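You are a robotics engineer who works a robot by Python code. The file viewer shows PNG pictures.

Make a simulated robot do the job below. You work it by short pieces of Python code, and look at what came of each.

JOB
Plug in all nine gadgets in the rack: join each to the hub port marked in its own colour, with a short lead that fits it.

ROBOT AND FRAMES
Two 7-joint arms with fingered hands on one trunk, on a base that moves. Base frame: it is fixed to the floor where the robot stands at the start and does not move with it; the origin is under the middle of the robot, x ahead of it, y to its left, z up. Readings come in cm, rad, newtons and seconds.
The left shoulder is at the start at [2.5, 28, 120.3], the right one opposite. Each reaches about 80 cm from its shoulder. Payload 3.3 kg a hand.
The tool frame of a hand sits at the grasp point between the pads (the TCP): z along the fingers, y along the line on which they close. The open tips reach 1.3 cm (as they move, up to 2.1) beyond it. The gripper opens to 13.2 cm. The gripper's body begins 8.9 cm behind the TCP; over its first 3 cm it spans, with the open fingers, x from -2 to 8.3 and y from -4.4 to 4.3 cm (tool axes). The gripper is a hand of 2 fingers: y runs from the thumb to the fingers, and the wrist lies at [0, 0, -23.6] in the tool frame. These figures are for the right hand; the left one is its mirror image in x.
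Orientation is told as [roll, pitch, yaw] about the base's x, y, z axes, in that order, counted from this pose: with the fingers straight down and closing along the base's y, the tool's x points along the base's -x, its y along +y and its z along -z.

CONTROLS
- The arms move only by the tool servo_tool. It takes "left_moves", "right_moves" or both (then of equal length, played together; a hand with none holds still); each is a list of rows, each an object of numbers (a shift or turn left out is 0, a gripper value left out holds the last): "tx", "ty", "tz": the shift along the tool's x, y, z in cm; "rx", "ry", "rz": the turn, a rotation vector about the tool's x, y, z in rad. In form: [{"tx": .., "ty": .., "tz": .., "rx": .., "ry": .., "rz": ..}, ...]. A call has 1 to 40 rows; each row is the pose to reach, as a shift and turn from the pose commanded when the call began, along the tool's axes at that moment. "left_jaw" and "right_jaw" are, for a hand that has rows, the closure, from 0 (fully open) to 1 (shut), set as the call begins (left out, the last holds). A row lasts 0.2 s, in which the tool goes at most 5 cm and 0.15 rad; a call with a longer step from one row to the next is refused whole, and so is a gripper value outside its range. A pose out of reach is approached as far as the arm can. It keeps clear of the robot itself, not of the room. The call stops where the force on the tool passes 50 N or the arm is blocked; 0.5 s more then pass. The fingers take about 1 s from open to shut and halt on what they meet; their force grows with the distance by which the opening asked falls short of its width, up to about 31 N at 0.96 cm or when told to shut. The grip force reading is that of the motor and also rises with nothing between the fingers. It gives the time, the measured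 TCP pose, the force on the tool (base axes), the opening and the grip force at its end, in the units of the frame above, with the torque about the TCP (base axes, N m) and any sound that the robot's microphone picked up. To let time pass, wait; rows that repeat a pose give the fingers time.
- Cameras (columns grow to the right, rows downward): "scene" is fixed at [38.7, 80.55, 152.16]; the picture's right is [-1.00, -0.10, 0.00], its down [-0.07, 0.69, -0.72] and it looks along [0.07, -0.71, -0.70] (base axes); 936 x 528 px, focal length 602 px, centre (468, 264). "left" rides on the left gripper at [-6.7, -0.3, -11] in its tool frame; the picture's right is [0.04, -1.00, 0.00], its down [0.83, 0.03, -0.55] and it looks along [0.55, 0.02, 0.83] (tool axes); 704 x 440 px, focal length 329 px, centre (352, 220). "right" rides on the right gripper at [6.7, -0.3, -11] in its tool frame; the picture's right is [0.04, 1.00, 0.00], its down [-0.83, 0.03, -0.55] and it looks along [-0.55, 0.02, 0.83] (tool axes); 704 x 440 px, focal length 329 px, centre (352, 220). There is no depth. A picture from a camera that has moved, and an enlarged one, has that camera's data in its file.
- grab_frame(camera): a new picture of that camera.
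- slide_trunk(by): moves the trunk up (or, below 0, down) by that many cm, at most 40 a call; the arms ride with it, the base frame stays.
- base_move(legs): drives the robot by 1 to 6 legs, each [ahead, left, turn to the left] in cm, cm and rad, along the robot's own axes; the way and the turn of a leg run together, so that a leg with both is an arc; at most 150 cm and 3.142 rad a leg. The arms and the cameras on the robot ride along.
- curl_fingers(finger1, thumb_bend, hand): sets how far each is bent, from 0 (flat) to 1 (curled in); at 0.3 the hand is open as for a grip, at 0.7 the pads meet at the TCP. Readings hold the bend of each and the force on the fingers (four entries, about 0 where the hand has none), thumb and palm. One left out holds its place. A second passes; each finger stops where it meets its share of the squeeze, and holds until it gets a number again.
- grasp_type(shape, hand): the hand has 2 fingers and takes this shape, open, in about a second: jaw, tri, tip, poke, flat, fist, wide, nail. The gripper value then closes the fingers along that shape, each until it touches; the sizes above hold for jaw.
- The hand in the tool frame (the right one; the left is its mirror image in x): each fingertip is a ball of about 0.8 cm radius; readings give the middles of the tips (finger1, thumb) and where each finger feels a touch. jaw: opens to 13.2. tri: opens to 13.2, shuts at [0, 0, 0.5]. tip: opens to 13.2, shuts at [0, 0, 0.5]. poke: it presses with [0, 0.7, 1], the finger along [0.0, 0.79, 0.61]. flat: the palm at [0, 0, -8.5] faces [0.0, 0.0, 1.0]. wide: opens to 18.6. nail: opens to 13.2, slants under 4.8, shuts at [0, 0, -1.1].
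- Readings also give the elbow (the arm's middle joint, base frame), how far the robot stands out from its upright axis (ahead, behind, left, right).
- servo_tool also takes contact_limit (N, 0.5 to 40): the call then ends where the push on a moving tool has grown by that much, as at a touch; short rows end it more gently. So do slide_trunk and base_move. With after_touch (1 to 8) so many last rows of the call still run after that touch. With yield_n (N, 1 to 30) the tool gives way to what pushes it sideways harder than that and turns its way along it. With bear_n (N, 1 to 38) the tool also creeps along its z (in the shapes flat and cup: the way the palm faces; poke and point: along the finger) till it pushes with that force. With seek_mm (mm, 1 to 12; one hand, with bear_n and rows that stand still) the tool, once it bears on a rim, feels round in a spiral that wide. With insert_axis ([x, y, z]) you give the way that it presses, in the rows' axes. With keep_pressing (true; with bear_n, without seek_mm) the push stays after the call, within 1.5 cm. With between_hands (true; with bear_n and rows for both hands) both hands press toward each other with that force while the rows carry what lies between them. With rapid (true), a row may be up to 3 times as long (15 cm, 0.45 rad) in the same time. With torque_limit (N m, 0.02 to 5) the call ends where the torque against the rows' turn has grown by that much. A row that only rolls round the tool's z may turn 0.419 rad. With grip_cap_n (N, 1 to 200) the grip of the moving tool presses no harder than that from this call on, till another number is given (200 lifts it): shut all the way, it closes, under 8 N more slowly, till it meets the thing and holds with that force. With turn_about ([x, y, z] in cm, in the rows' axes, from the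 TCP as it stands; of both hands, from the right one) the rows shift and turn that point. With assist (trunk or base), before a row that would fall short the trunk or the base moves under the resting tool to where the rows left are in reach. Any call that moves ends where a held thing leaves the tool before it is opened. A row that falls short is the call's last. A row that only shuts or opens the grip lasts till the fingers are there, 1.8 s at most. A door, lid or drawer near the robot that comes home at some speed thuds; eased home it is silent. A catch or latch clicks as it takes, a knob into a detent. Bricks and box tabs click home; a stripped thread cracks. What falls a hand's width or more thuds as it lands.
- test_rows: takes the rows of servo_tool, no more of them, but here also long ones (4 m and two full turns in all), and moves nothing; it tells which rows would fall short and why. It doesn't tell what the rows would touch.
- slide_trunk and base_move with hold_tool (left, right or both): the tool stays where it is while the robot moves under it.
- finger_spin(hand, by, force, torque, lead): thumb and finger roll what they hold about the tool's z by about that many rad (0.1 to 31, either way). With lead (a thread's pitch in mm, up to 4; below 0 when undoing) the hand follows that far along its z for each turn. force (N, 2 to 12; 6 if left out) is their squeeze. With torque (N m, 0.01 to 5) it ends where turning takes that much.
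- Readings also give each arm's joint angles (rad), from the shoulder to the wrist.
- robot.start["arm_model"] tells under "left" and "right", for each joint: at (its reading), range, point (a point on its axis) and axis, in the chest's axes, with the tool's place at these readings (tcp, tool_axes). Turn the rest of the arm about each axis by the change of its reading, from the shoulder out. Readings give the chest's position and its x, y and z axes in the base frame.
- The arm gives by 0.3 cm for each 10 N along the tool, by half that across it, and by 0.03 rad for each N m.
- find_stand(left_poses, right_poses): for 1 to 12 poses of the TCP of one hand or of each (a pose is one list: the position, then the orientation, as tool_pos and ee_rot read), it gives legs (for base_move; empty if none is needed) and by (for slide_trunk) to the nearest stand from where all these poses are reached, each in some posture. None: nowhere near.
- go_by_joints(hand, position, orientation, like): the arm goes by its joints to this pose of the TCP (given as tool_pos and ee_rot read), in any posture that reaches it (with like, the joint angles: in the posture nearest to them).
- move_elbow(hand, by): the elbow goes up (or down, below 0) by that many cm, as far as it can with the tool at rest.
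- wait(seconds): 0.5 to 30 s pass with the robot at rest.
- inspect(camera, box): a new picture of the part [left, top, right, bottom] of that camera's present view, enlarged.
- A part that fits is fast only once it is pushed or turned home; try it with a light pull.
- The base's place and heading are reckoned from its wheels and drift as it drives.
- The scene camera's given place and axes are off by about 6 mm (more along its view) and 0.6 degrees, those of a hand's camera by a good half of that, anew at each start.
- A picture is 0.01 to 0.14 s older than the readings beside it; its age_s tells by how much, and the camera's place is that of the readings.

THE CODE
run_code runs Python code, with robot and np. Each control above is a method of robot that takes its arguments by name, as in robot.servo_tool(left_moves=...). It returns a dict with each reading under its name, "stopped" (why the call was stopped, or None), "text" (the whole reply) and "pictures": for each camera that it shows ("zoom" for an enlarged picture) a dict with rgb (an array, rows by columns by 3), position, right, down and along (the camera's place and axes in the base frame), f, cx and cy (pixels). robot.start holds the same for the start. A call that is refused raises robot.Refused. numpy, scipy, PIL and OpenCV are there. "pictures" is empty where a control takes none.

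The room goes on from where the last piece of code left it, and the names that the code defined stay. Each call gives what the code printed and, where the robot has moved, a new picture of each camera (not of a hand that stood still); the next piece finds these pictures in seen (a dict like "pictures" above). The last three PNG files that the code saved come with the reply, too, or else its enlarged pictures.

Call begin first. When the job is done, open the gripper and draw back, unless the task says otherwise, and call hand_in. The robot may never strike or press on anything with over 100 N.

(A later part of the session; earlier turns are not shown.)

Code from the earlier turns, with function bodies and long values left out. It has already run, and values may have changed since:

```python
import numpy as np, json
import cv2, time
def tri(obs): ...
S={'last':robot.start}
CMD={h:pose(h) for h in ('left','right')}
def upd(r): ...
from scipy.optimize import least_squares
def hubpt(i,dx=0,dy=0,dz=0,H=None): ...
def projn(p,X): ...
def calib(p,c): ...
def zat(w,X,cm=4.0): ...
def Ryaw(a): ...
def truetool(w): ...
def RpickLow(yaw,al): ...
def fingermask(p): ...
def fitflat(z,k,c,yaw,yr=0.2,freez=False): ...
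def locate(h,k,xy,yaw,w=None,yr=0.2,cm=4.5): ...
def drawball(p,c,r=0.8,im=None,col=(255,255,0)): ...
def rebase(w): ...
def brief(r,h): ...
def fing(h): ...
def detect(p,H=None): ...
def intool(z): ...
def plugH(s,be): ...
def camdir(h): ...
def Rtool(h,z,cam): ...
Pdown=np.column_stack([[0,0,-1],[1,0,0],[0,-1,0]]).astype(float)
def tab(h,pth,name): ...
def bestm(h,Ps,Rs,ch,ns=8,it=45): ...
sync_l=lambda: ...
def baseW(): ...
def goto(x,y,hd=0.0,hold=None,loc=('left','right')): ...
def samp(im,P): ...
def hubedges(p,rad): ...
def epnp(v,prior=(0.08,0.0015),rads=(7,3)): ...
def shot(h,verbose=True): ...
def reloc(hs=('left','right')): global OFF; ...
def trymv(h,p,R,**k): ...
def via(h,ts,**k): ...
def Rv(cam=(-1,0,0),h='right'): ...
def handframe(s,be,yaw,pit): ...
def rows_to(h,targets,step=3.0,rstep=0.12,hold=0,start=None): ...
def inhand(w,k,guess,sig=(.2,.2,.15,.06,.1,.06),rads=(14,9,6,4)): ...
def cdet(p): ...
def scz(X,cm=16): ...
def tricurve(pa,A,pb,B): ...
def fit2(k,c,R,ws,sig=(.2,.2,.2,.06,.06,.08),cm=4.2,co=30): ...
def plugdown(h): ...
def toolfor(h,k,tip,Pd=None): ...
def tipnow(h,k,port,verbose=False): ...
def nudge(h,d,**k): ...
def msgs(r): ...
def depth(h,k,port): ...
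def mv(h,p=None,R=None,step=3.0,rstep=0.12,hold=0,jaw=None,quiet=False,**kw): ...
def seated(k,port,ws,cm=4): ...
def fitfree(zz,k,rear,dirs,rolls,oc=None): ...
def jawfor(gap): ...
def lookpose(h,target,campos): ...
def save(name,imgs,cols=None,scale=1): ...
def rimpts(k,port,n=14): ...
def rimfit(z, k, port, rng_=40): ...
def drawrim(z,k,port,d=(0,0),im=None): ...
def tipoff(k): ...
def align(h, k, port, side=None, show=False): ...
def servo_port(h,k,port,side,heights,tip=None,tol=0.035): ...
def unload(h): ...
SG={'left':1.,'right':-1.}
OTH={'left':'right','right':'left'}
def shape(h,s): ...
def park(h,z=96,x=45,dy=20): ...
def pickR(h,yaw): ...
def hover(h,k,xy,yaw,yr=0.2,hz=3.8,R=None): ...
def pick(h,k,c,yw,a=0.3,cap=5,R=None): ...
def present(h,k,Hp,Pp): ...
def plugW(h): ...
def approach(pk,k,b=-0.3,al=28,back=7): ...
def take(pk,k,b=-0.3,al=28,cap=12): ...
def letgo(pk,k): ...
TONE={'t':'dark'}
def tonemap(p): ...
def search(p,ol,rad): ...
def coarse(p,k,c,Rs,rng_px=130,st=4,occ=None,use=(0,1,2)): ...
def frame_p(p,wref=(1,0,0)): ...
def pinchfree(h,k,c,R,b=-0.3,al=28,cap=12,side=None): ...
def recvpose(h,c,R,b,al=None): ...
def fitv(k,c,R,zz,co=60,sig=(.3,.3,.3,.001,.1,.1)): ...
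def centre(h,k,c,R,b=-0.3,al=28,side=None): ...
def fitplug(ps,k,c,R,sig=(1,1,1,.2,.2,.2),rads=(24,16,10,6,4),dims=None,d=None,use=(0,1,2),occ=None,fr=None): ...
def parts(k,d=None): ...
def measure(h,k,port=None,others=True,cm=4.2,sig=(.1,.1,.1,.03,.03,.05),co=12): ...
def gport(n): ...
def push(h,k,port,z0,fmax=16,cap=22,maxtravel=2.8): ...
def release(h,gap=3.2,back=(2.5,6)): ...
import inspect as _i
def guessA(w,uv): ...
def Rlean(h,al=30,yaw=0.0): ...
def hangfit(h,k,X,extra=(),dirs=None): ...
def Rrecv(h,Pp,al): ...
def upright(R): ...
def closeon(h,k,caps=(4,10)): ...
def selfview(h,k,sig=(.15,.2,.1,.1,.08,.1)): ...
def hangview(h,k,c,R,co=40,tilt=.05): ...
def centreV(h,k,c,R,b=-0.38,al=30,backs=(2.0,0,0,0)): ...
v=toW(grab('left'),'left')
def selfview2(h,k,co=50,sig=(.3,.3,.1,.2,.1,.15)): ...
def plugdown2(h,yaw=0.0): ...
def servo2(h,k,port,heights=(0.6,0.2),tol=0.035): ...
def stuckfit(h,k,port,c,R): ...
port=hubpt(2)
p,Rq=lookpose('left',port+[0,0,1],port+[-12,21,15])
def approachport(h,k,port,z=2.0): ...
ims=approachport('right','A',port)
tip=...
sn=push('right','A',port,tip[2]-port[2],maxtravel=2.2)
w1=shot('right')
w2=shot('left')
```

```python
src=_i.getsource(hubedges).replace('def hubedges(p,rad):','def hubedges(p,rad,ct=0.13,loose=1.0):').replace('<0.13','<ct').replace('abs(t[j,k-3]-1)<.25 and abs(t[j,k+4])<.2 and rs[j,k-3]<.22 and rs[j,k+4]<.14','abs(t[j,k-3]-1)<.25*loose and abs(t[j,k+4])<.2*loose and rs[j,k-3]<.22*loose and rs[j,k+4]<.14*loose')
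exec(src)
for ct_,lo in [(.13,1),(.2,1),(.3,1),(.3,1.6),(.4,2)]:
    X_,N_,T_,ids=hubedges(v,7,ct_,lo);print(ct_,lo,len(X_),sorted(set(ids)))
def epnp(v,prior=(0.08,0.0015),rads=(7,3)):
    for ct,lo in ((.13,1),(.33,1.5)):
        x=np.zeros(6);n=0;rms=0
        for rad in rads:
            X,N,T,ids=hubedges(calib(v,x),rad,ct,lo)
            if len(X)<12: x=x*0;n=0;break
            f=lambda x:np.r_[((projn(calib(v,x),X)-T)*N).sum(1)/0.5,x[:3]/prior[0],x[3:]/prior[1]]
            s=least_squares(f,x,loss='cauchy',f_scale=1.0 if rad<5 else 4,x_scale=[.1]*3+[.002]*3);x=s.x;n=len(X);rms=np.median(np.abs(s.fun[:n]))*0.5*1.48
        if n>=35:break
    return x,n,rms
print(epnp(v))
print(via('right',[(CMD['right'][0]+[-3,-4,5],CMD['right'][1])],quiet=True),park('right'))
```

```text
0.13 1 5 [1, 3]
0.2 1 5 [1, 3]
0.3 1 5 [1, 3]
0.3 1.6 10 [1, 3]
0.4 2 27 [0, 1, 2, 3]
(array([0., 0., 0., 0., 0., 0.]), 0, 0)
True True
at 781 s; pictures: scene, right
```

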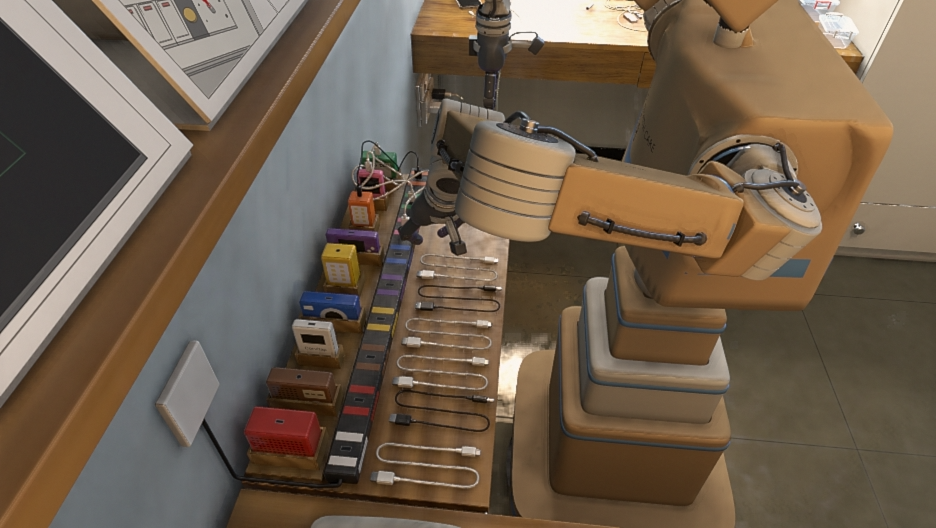

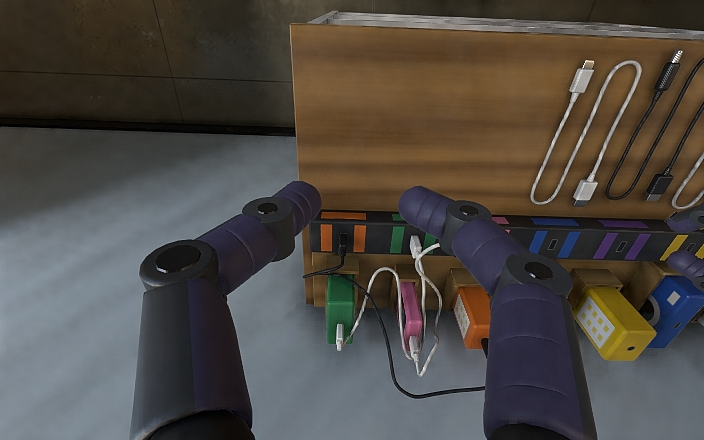

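```python
TONE['t']='white'
print(via('left',[([50,10,93],Rv(h='left'))],quiet=True))
res=hover('left','A',[53.7,5.6],0.0);c,yw,im,z=res
ok,ims=pick('left','A',c,yw);print(ok);save('a.png',[im]+ims,2)
if ok:
    ok=present('left','A',[51.5,1.5,86],handframe(1,45,-0.35,0.15));print(ok)
```

```text
True
pnp[l] n 99 dx [-0.02 -0.08 -0.1 ] mrad [ 0.  -1.   1.1] rms 0.15
rebase [-0.085  0.013  0.105] [ 0.001  0.002 -0.003]
A [53.78   5.603 76.54 ] yaw -0.003 q 0.99 score 0.04
A [53.777  5.596 76.539] yaw 0.0 q 1.0 score 0.04
  >> ["stopped in row 8 (left hand): the force on the tool changed by as much as was asked; the commanded pose now lies on the row's line, as far along as th"]
touch z -0.06
  tips [[-0.03, 1.28, -1.11], [-0.01, -1.52, -1.17]] ff [4.3, 0.0, 0.0, 0.0, 4.3, 0.0] touch [[-0.05, 0.77, -1.16], [0.06, -0.82, -1.1]] bend [0.72, 0.56]
l [54.34  5.75 78.07] [-0.002  0.007  3.14 ] F [0.8, -0.4, 0.2] M [0.0, 0.01, -0.01] gap 1.21 gf 5.6 q [ 1.82 -0.19 -2.14  1.12 -1.08  0.42  1.36]
  tips [[-0.03, 1.28, -1.11], [-0.01, -1.52, -1.17]] ff [4.0, 0.0, 0.1, 0.0, 3.9, 0.1] touch [[-0.09, 0.75, -1.12], [-0.02, -0.75, -1.04]] bend [0.72, 0.56]
in hand [-0.34 -0.07 -0.78] rot [-0.02  0.01  0.01] q 1.0
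True
l [51.51  1.16 85.07] [-0.219 -0.776 -1.784] F [-0.4, -0.1, -0.1] M [0.01, 0.01, -0.02] gap 1.23 gf 4.9 q [ 1.57  0.1  -1.62  0.87 -1.25  0.76  2.13]
  tips [[-0.03, 1.28, -1.11], [-0.01, -1.52, -1.17]] ff [4.0, 0.1, 0.0, 0.0, 3.8, 0.0] touch [[0.01, 0.72, -1.08], [0.01, -0.79, -1.0]] bend [0.72, 0.56]
True
at 800 s; pictures: scene, left, a.png.png
```

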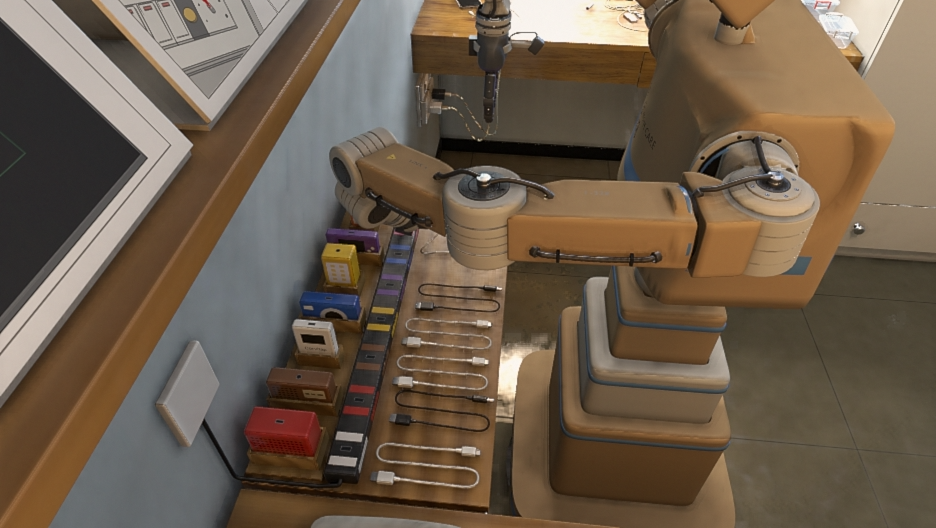

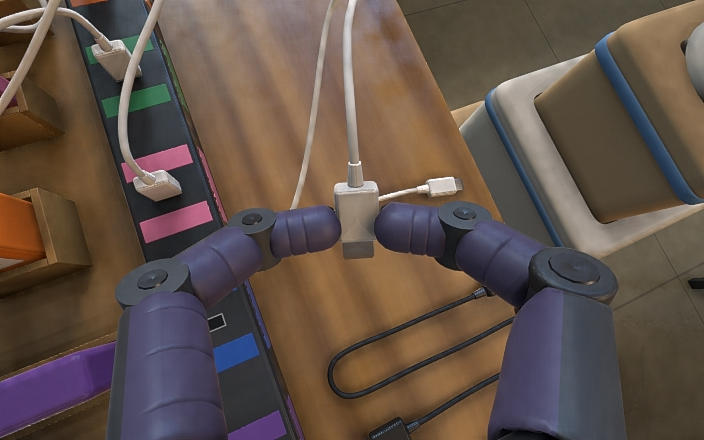

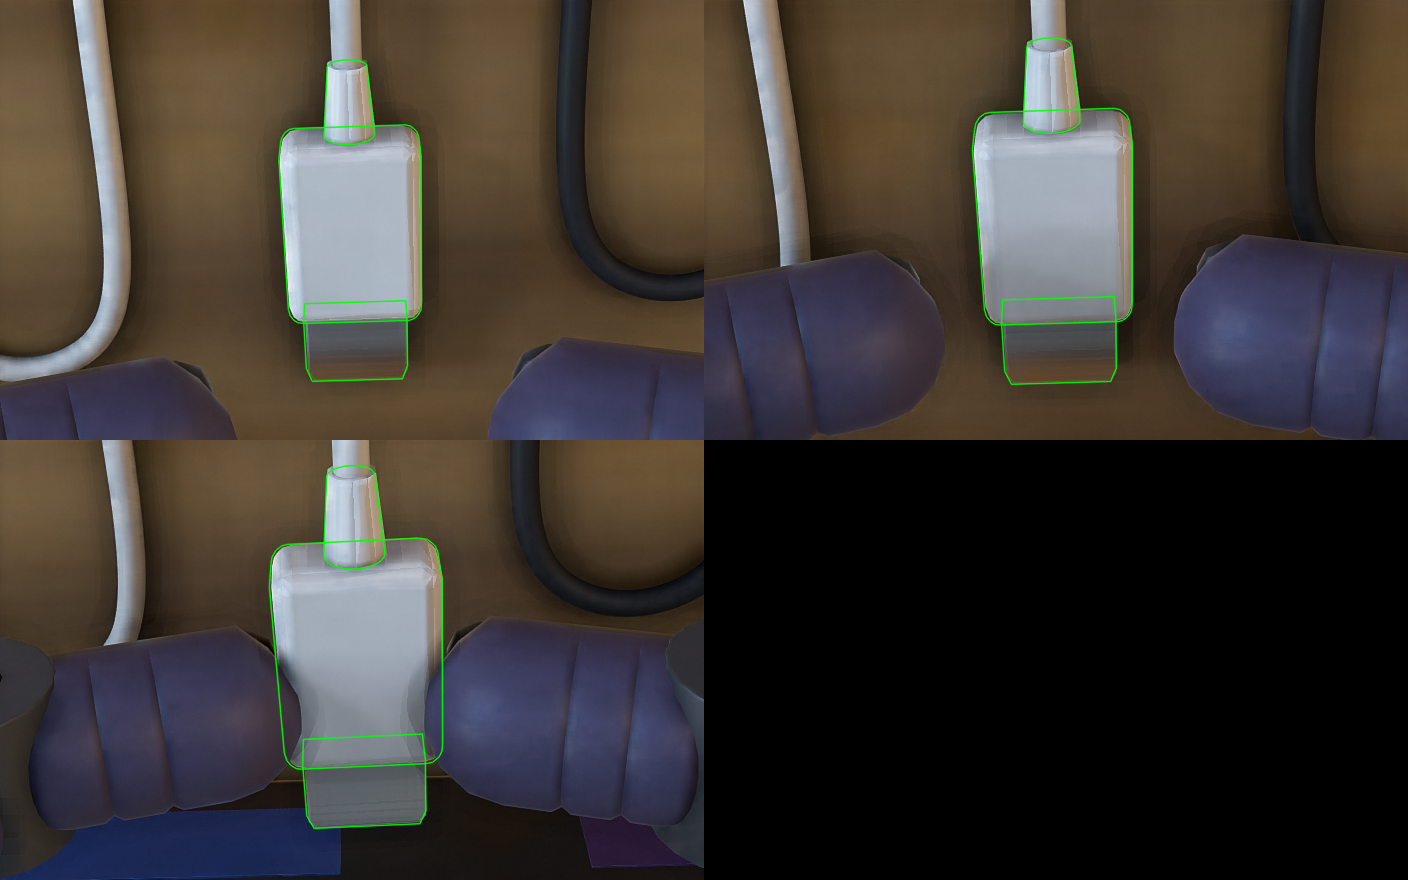

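```python
ims=approach('left','A')
if ims:
    ok,ims=take('left','A');print(ok)
    if ok: ims=ims+letgo('left','A')
    save('a.png',ims,2)
```

```text
r [47.09 -1.58 91.19] [ 0.792 -0.201 -0.699] F [1.0, 0.6, 0.1] M [-0.01, 0.03, -0.04] gap 3.15 gf 0.1 q [ 2.07  0.16 -1.91  2.4  -1.03 -0.7   2.8 ]
pnp[r] n 55 dx [ 0.08 -0.11 -0.05] mrad [0.6 0.4 0.4] rms 0.18
pnp[l] n 57 dx [-0.02 -0.11 -0.  ] mrad [0.2 0.1 0.5] rms 0.15
rebase [ 0.312  0.138 -0.091] [-0.002 -0.002 -0.002]
fit2 d [ 0.076  0.012 -0.141] rot [-0.042 -0.073 -0.003] q 0.88
fit2 d [-0.02  -0.001  0.03 ] rot [ 0.007 -0.007 -0.001] q 0.85
r [51.33  0.9  86.44] [ 0.874 -0.199 -0.699] F [0.3, 0.0, -0.3] M [0.01, 0.02, -0.01] gap 0.51 gf 11.9 q [ 1.78  0.25 -1.98  2.17 -0.69 -0.87  2.24]
  tips [[0.0, 0.88, 0.45], [-0.03, -0.96, 0.37]] ff [9.9, 0.1, 0.0, 0.0, 10.9, 0.1] touch [[-0.06, 0.35, 0.39], [0.0, -0.39, 0.49]] bend [0.69, 0.69]
True
  tips [[0.03, 0.89, 0.48], [-0.03, -0.96, 0.37]] ff [10.6, 0.1, 0.0, 0.1, 10.5, 0.1] touch [[-0.06, 0.37, 0.44], [-0.02, -0.32, 0.5]] bend [0.69, 0.69]
pnp[r] n 112 dx [-0.04 -0.07 -0.09] mrad [0.6 0.  1.5] rms 0.19
pnp[l] n 128 dx [ 0.08 -0.1   0.04] mrad [0.8 0.4 1.2] rms 0.14
fit2 d [ 0.022 -0.053  0.055] rot [ 0.013  0.038 -0.001] q 0.74
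pinch in plug [-0.32  0.05 -0.07] closing [-0.038  0.013  0.999] alpha 28.0
at 816 s; pictures: scene, right, left, a.png.png
```

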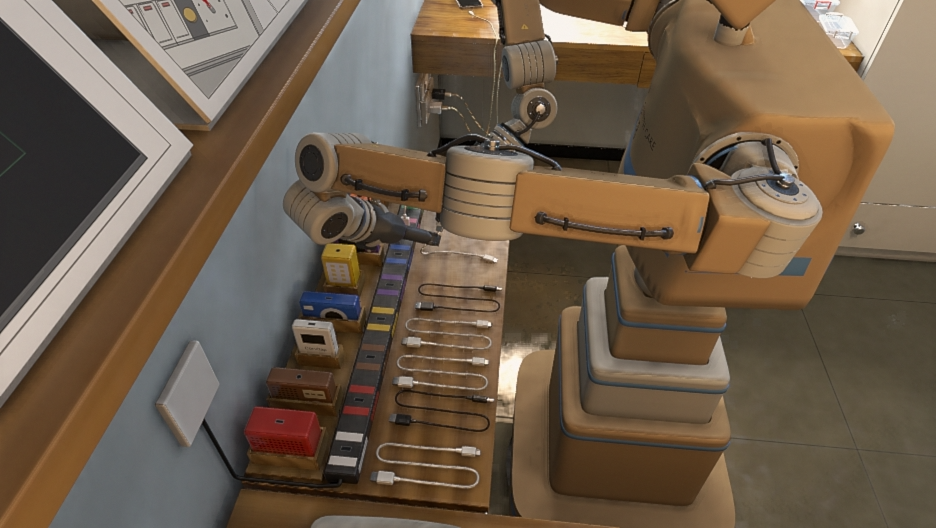

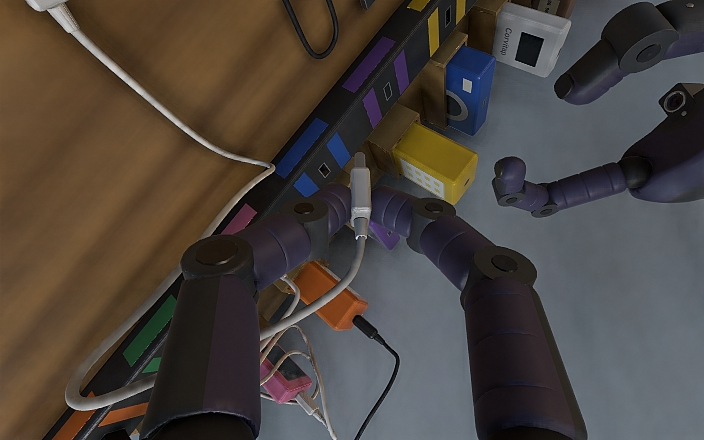

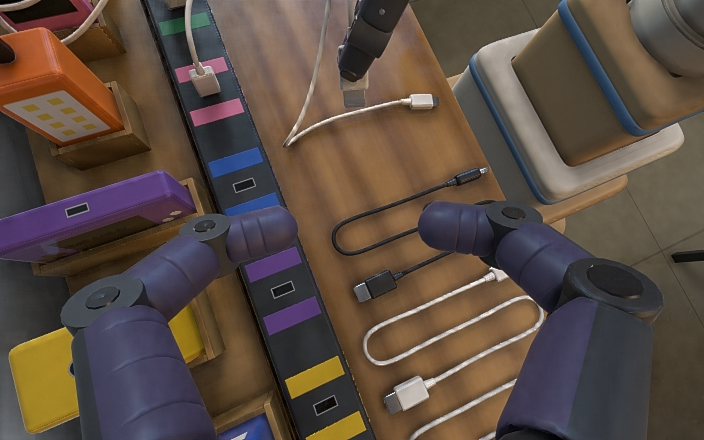

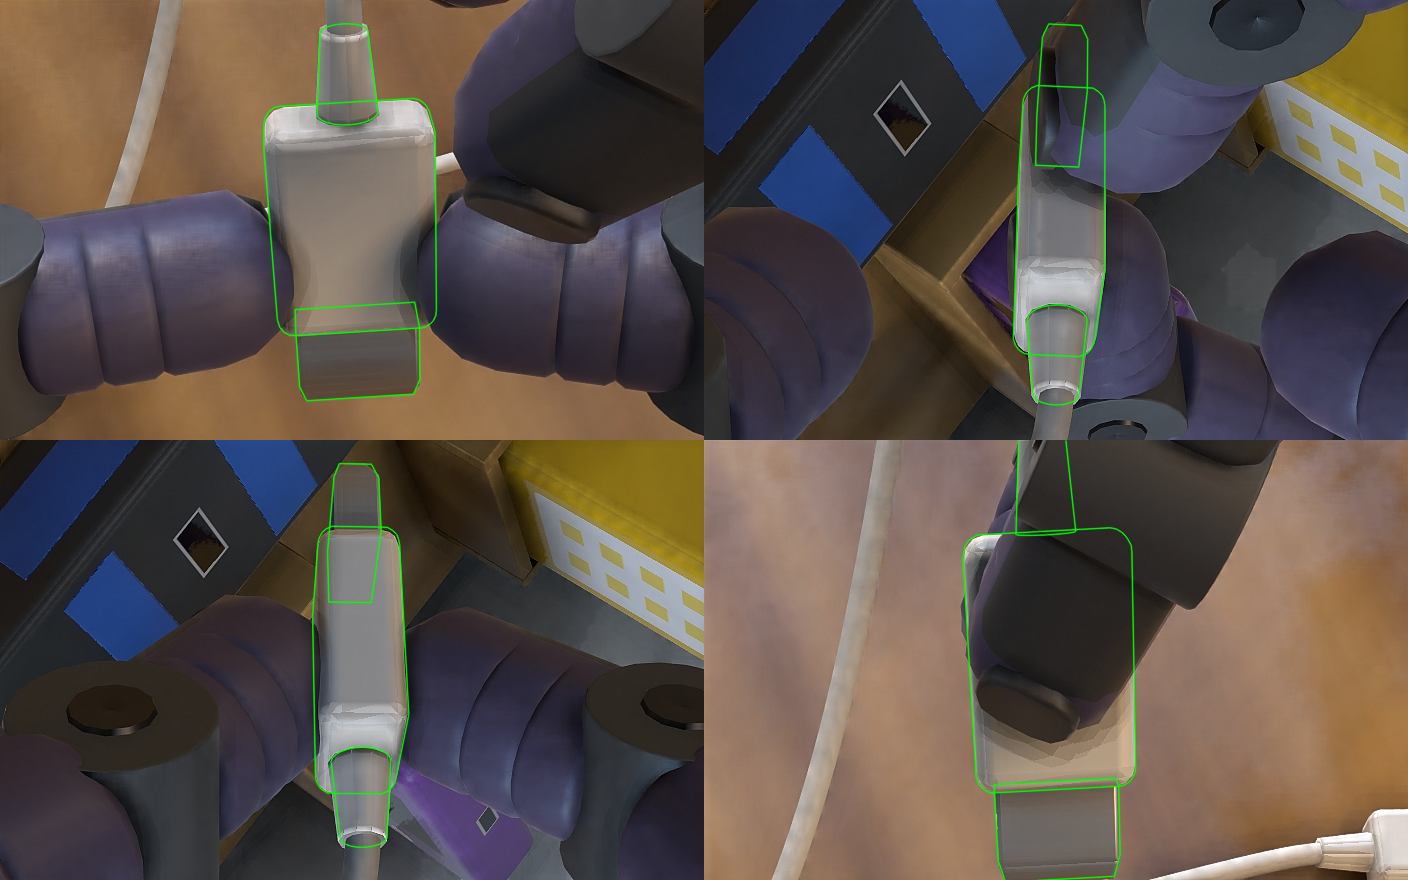

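```python
def lift(hold='right',x=52):
    s=-SG[hold];o=OTH[hold];yb=baseW()[1]
    p=np.array([43,yb+s*8,93.])
    ok=via(o,[(CMD[o][0]+[-3,s*4,4],CMD[o][1]),(p,Rlean(o,30,-s*0.5))],step=2.5,quiet=True)
    shape(o,'jaw');mv(o,jaw=jawfor(3.1),hold=1,grip_cap_n=200,quiet=True)
    pr,Rr=CMD[hold]
    ok=ok and via(hold,[(pr+[-1,0,8],Rr),([x-1,yb+s*2,106],Rr),([x,yb+s*5,119],Rr)],step=1.0,hold=1);fing(hold)
    upd(robot.wait(seconds=3));return ok
print(lift())
wl=shot('left');X=np.array([50.9,baseW()[1]-0.7,85.4]);s1=scz(X,12);z1=zat(wl,X,12)
save('a.png',[z1['rgb'],s1['rgb']])
```

```text
r [ 51.91   5.54 118.92] [ 0.874 -0.198 -0.7  ] F [0.5, 0.5, -1.5] M [-0.01, 0.0, 0.02] gap 0.45 gf 11.9 q [ 2.52  0.18 -1.55  1.73 -1.07  0.14  2.45]
  tips [[0.01, 0.91, 0.46], [0.02, -0.97, 0.51]] ff [10.6, 0.0, 0.0, 0.2, 10.7, 0.0] touch [[0.01, 0.42, 0.43], [0.04, -0.42, 0.48]] bend [0.7, 0.69]
True
pnp[l] n 153 dx [-0.01 -0.07 -0.04] mrad [ 0.2 -1.1 -0.2] rms 0.2
at 839 s; pictures: scene, right, left, a.png.png
```

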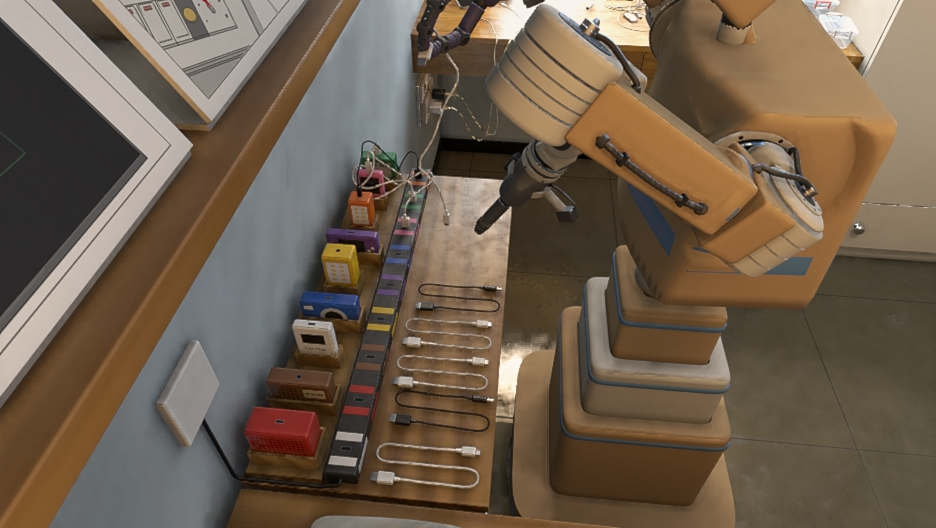

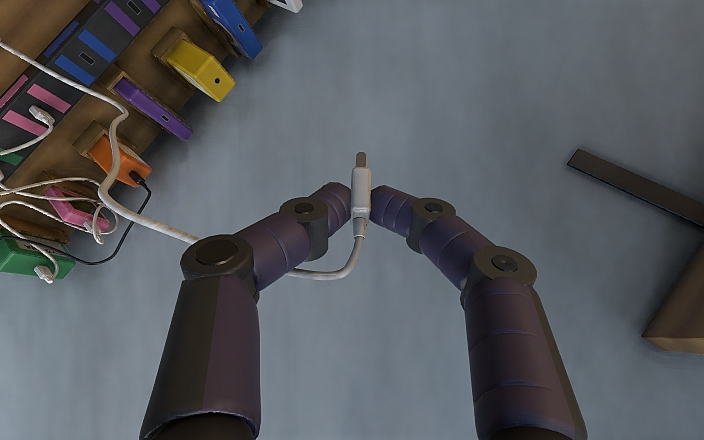

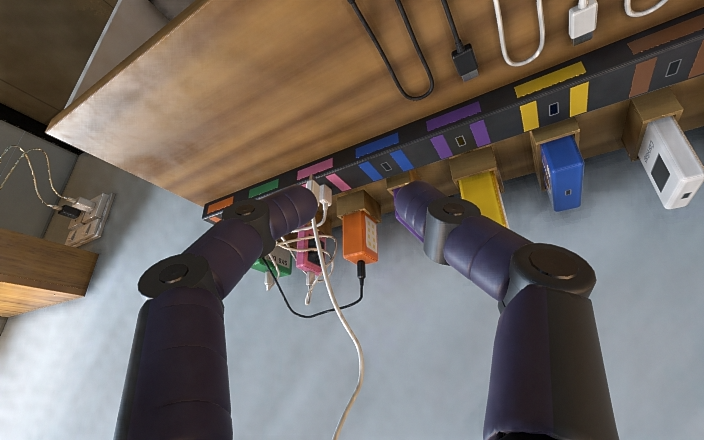

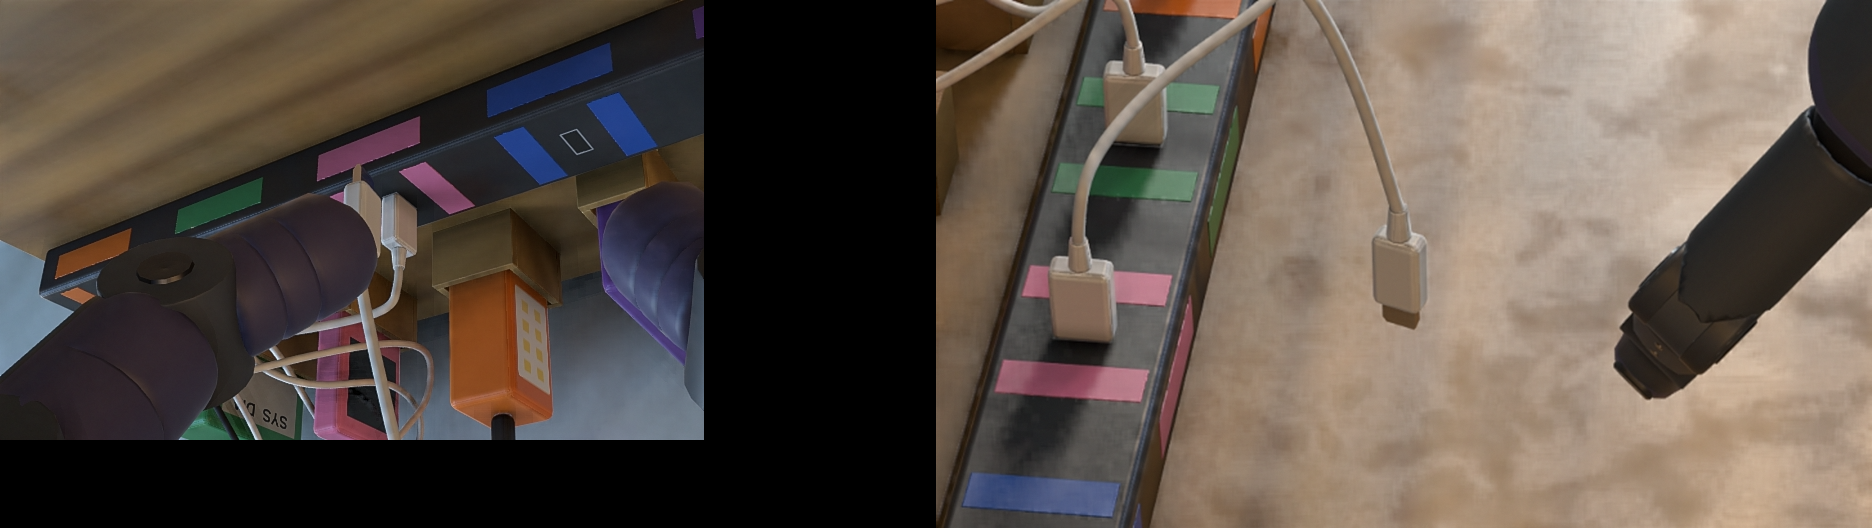

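```python
X,e=tri([(z1,364,215),(s1,1400-936,270)]);print(X,e)
Rq=Rlean('left',30,-0.55);side=Rq[:,0]*camdir('left')
print(via('left',[(X-6*Rq[:,2]+2.2*side,Rq)],step=1.5,hold=2));upd(robot.wait(seconds=1))
c,R,ims=hangfit('left','C',X);save('a.png',ims)
```

```text
[50.951  0.228 85.396] [0.076, 0.076]
l [46.82  2.54 89.3 ] [-0.002  0.522  2.598] F [0.6, -0.1, 0.0] M [0.01, 0.02, -0.02] gap 2.94 gf 0.1 q [ 2.09  0.05 -1.84  2.15 -1.11 -0.27  1.55]
True
0.83 [50.95  0.32 85.43] p [ 0.01 -0.01 -1.  ] w [1.   0.07 0.01]
0.82 [50.95  0.32 85.43] p [ 0.01 -0.   -1.  ] w [1.   0.08 0.01]
0.82 [50.95  0.32 85.43] p [ 0.01 -0.01 -1.  ] w [-1.   -0.05 -0.01]
0.82 [50.95  0.32 85.43] p [ 0.01 -0.   -1.  ] w [1.   0.08 0.01]
at 842 s; pictures: scene, left, a.png.png
```

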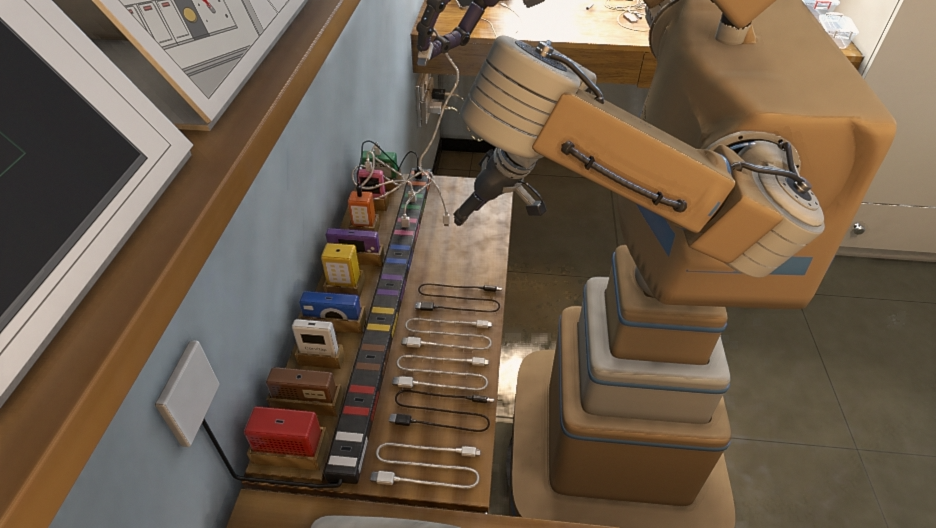

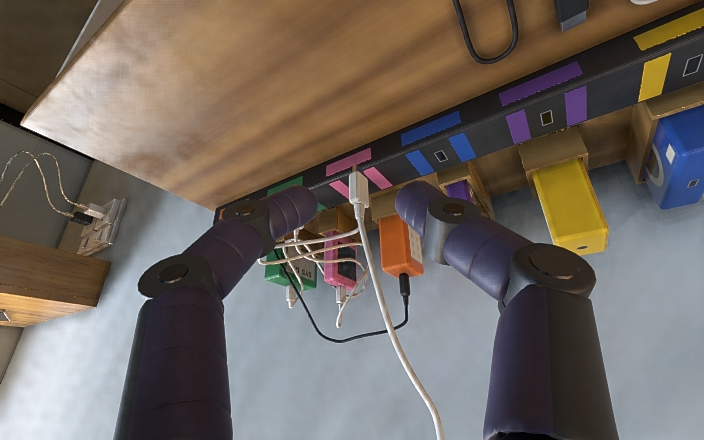

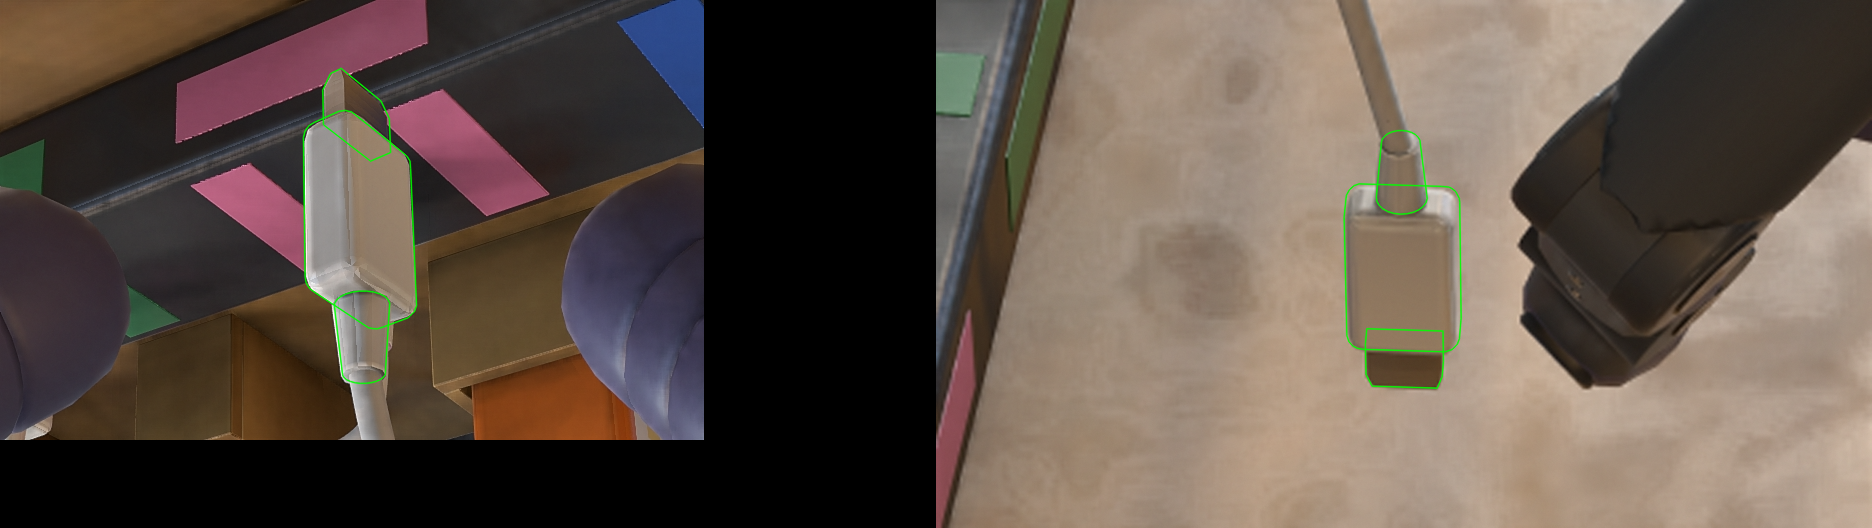

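```python
def track(h,k,c,R,n=8,dt=0.5):
    for i in range(n):
        w=shot(h,False);zz=[zat(w,c,4.5),scz(c,5)];oc=[fingermask(z) for z in zz];out=[]
        for dy in (-.4,0,.4):
            out.append(fitplug(zz,k,c,Ryaw(dy)@R,sig=(.3,.3,.3,.25,.1,.1),rads=(14,9,6,4),occ=oc))
        c,R,_,q=max(out,key=lambda x:x[3]);print(S['last']['clock'],c.round(2),'yaw',np.degrees(np.arctan2(R[1,1],R[0,1])).round(1),R[:2,0].round(2),round(q,2))
        upd(robot.wait(seconds=dt))
    return c,R
c,R=track('left','C',c,R,10)
```

```text
842.2 [50.95  0.32 85.43] yaw 3.7 [ 0.01 -0.01] 0.83
842.7 [50.95  0.32 85.43] yaw 3.5 [ 0.01 -0.  ] 0.85
843.2 [50.95  0.32 85.43] yaw 3.8 [ 0.01 -0.01] 0.84
843.7 [50.95  0.32 85.43] yaw 3.9 [ 0.01 -0.01] 0.84
844.2 [50.95  0.32 85.43] yaw 3.8 [ 0.01 -0.01] 0.82
844.8 [50.95  0.32 85.43] yaw 3.8 [ 0.01 -0.01] 0.83
845.3 [50.95  0.32 85.43] yaw 3.3 [ 0.01 -0.  ] 0.85
845.8 [50.95  0.32 85.43] yaw 3.7 [ 0.01 -0.01] 0.84
846.3 [50.95  0.32 85.43] yaw 3.8 [ 0.01 -0.01] 0.85
846.8 [50.95  0.32 85.43] yaw 3.6 [ 0.01 -0.01] 0.83
at 847 s; pictures: scene, 1344_zoom.png, 1347_zoom.png, 1348_zoom.png
```

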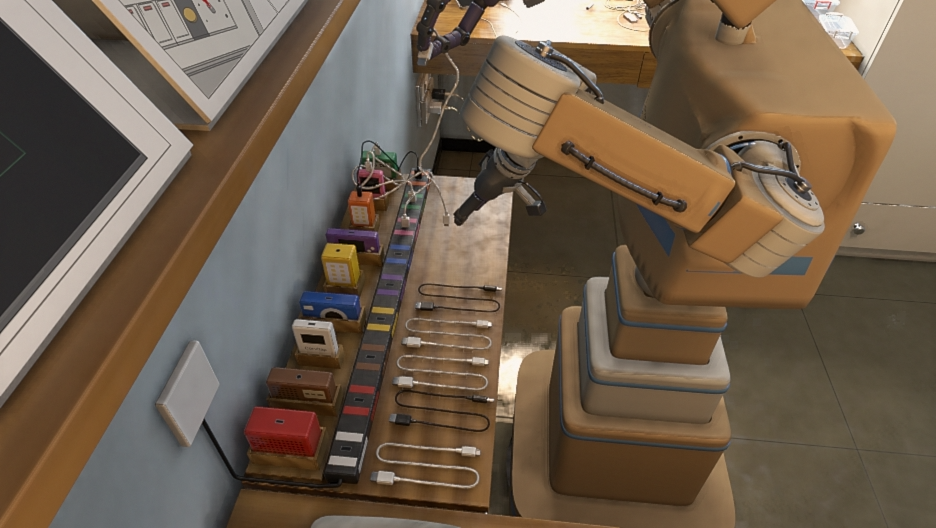

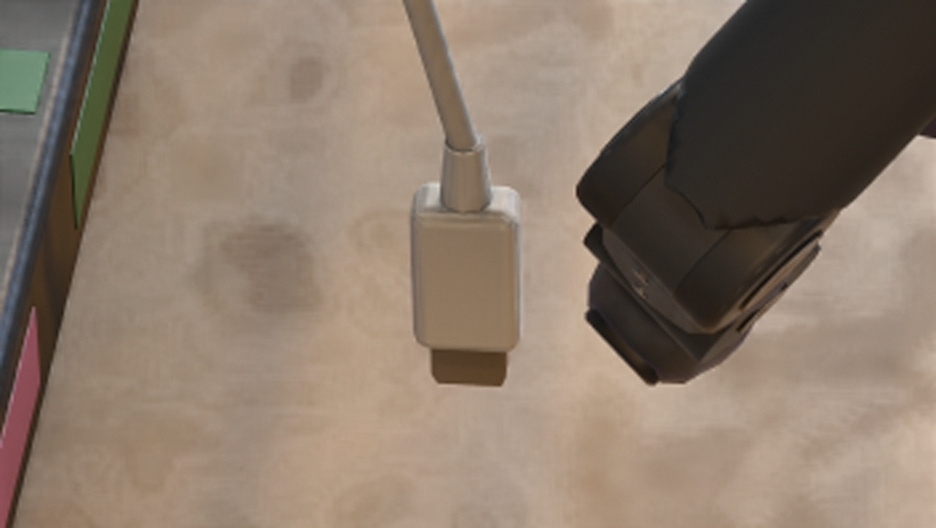

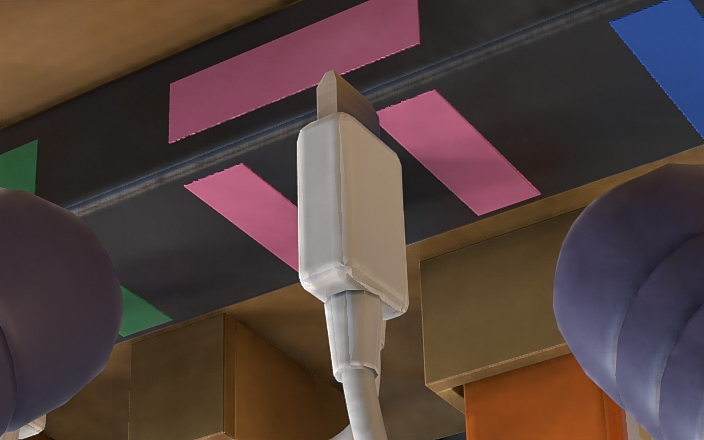

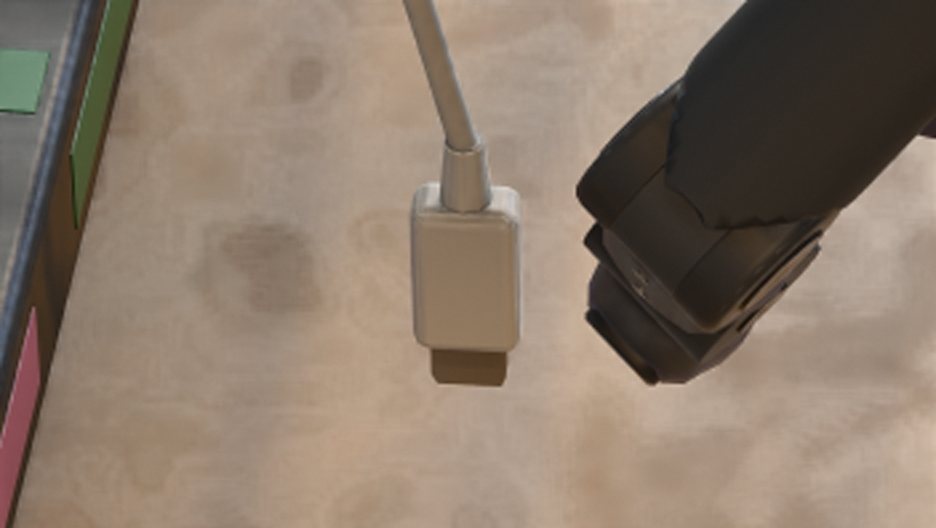

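```python
pr,Rr=CMD['right']
for d in [(2,6,0),(1,5,0),(2,4,0),(0,7,0)]:
    t=robot.test_rows(right_moves=rows_to('right',[(pr+d,Rr)],step=8,rstep=0.25))['text']
    pq,Rq=recvpose('left',c+d,R,-0.1,30);t2=robot.test_rows(left_moves=rows_to('left',[(pq-5*Rq[:,2],Rq),(pq,Rq)],step=8,rstep=0.25))['text']
    print(d,t[:130].replace('\n',' '),'|',t2[:130].replace('\n',' '))
```

```text
(2, 6, 0) every row is in reach right fingertips at the last pose, as now bent (base frame): [[54.2, 12.4, 119.4], [53.7, 11.3, 117.9]] | every row is in reach left fingertips at the last pose, as now bent (base frame): [[52.8, 4.1, 85.4], [52.5, 8.8, 85.4]]
(1, 5, 0) every row is in reach right fingertips at the last pose, as now bent (base frame): [[53.2, 11.4, 119.4], [52.7, 10.3, 117.9]] | every row is in reach left fingertips at the last pose, as now bent (base frame): [[51.8, 3.1, 85.4], [51.5, 7.8, 85.4]]
(2, 4, 0) every row is in reach right fingertips at the last pose, as now bent (base frame): [[54.2, 10.4, 119.4], [53.7, 9.3, 117.9]] | every row is in reach left fingertips at the last pose, as now bent (base frame): [[52.8, 2.1, 85.4], [52.5, 6.8, 85.4]]
(0, 7, 0) every row is in reach right fingertips at the last pose, as now bent (base frame): [[52.2, 13.4, 119.4], [51.7, 12.3, 117.9]] | every row is in reach left fingertips at the last pose, as now bent (base frame): [[50.8, 5.1, 85.4], [50.5, 9.8, 85.4]]
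at 847 s; pictures: scene
```

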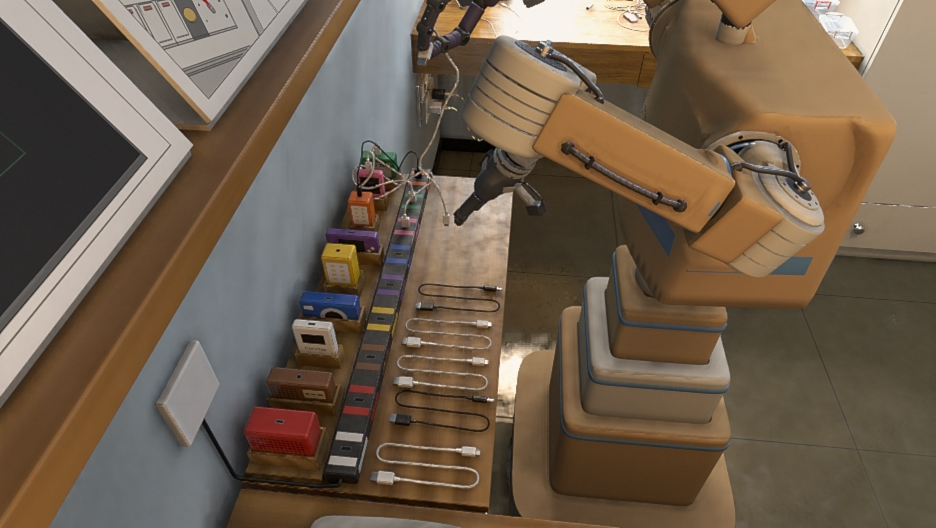

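```python
d=np.array([2,6,0.]);pq,Rq=recvpose('left',c+d,R,-0.1,30);side=Rq[:,0]*camdir('left')
print(via('left',[(pq-6*Rq[:,2]+2.5*side,Rq)],step=1.5,hold=1))
print(via('right',[(pr+d,Rr)],step=0.5,hold=2));upd(robot.wait(seconds=2))
c,R,ims=hangfit('left','C',c+d);save('a.png',ims)
```

```text
l [47.42  5.77 89.61] [ 0.     0.537 -3.074] F [0.7, -0.4, 0.2] M [-0.03, 0.0, -0.01] gap 2.96 gf 0.2 q [ 2.24 -0.19 -1.92  2.06 -1.24 -0.08  2.28]
True
r [ 54.14  11.45 118.95] [ 0.873 -0.197 -0.699] F [0.4, -1.2, 0.6] M [0.03, 0.04, 0.01] gap 0.45 gf 11.6 q [ 2.5  -0.04 -1.58  1.44 -1.04  0.15  2.38]
True
0.52 [52.82  6.13 85.37] p [-0.01 -0.03 -1.  ] w [ 0.67  0.74 -0.03]
0.47 [52.81  6.14 85.41] p [-0.01 -0.03 -1.  ] w [ 0.62  0.78 -0.03]
0.46 [52.83  6.06 85.44] p [ 0.02 -0.05 -1.  ] w [-0.86  0.5  -0.04]
0.39 [52.77  6.4  85.42] p [-0.03  0.08 -1.  ] w [ 0.99  0.14 -0.02]
at 854 s; pictures: scene, right, left, a.png.png
```

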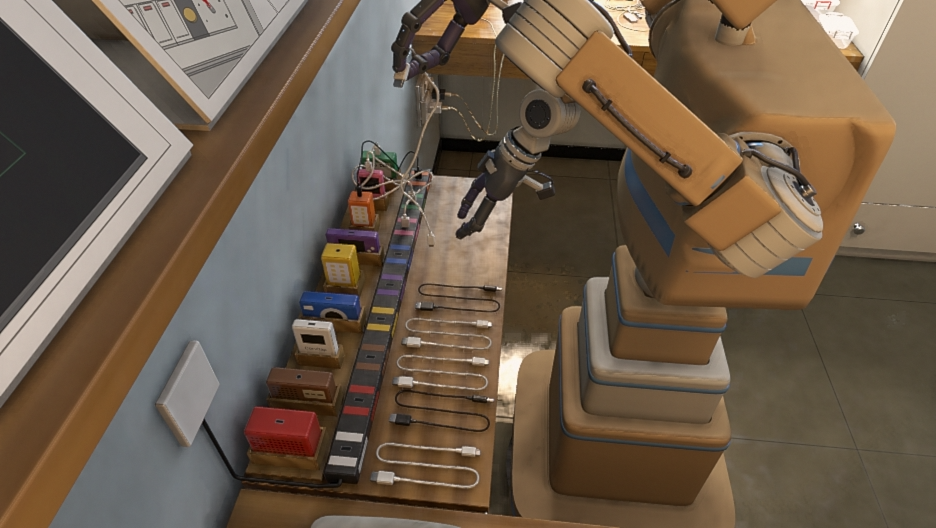

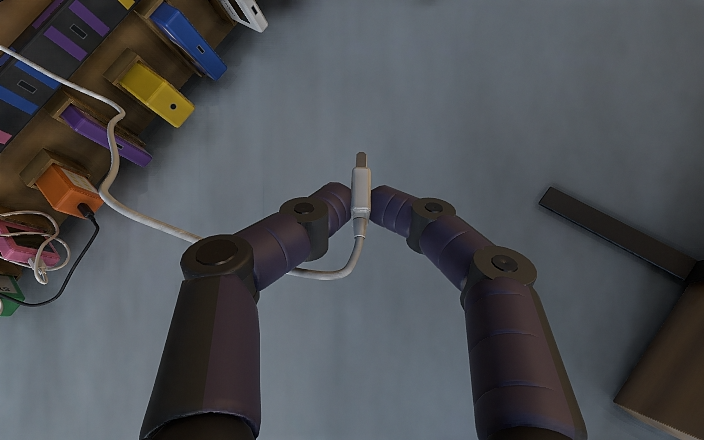

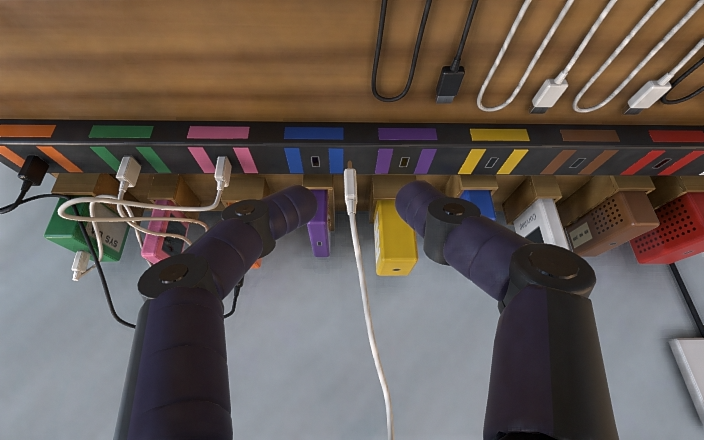

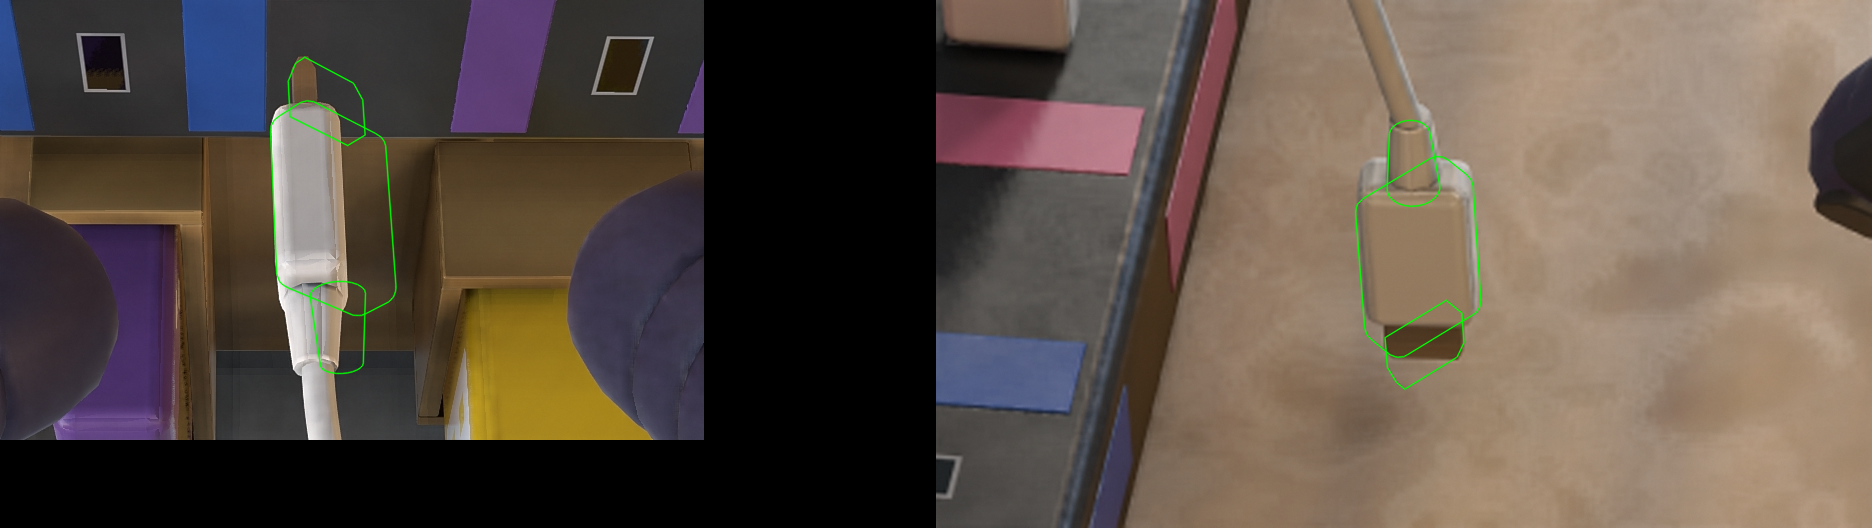

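```python
w=shot('left');rebase(w)
c,R,ims=fitv('C',c,Ryaw(0.07)@Pdown,[zat(w,c,4.5),scz(c,5)],co=60,sig=(.3,.3,.3,.2,.03,.03))
c,R,im=centreV('left','C',c,R,b=-0.1,backs=(2,0,0,0));ims=[im]
mv('left',jaw=jawfor(1.3),hold=4,quiet=True);fing('left');ims.append(hangview('left','C',c,R)[2])
mv('left',jaw=1.0,hold=7,grip_cap_n=2,quiet=True);fing('left');ims.append(selfview2('left','C'))
ims.append(cv2.resize(scz(c,5)['rgb'],(704,440)))
save('a.png',ims,2)
```

```text
pnp[l] n 232 dx [-0.02 -0.04 -0.11] mrad [ 0.5 -0.7  0.5] rms 0.21
rebase [-0.15  -0.163 -0.036] [ 0.007 -0.    -0.002]
fit [52.856  5.899 85.397] p [ 0.001 -0.014 -1.   ] w [ 0.993  0.116 -0.001] q 0.92
moved [-0.02  0.04 -0.24] yaw 1.9 tilt [-0.    -0.012] q 0.95
  err [ 1.42  1.49 -0.33]
moved [-0.02  0.05 -0.1 ] yaw 6.1 tilt [-0.001 -0.001] q 0.99
  err [-0.13  0.04  0.01]
moved [-0.04 -0.07 -0.07] yaw 5.2 tilt [0.001 0.002] q 0.93
  err [ 0.02 -0.06 -0.09]
  tips [[0.02, 1.4, 0.48], [0.01, -1.57, 0.52]] ff [0.1, 0.1, 0.1, 0.0, 0.0, 0.0] touch None bend [0.66, 0.67]
moved [-0.04 -0.05 -0.  ] yaw 5.2 tilt [ 0.004 -0.002] q 0.99
  tips [[-0.03, 0.7, 0.67], [-0.03, -0.71, 0.52]] ff [2.4, 0.0, 0.0, 0.0, 2.4, 0.1] touch [[0.01, 0.41, 0.61], [0.04, -0.36, 0.54]] bend [0.7, 0.7]
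pinch in plug [-0.02  0.45  0.05] closing [-0.038 -0.047  0.998] alpha 36.1 q 0.95
  touch in plug [array([0.09, 0.54, 0.47]), array([ 0.04,  0.56, -0.3 ])] tips [array([0.15, 0.53, 0.76]), array([ 0.08,  0.51, -0.65])]
at 862 s; pictures: scene, left, a.png.png
```

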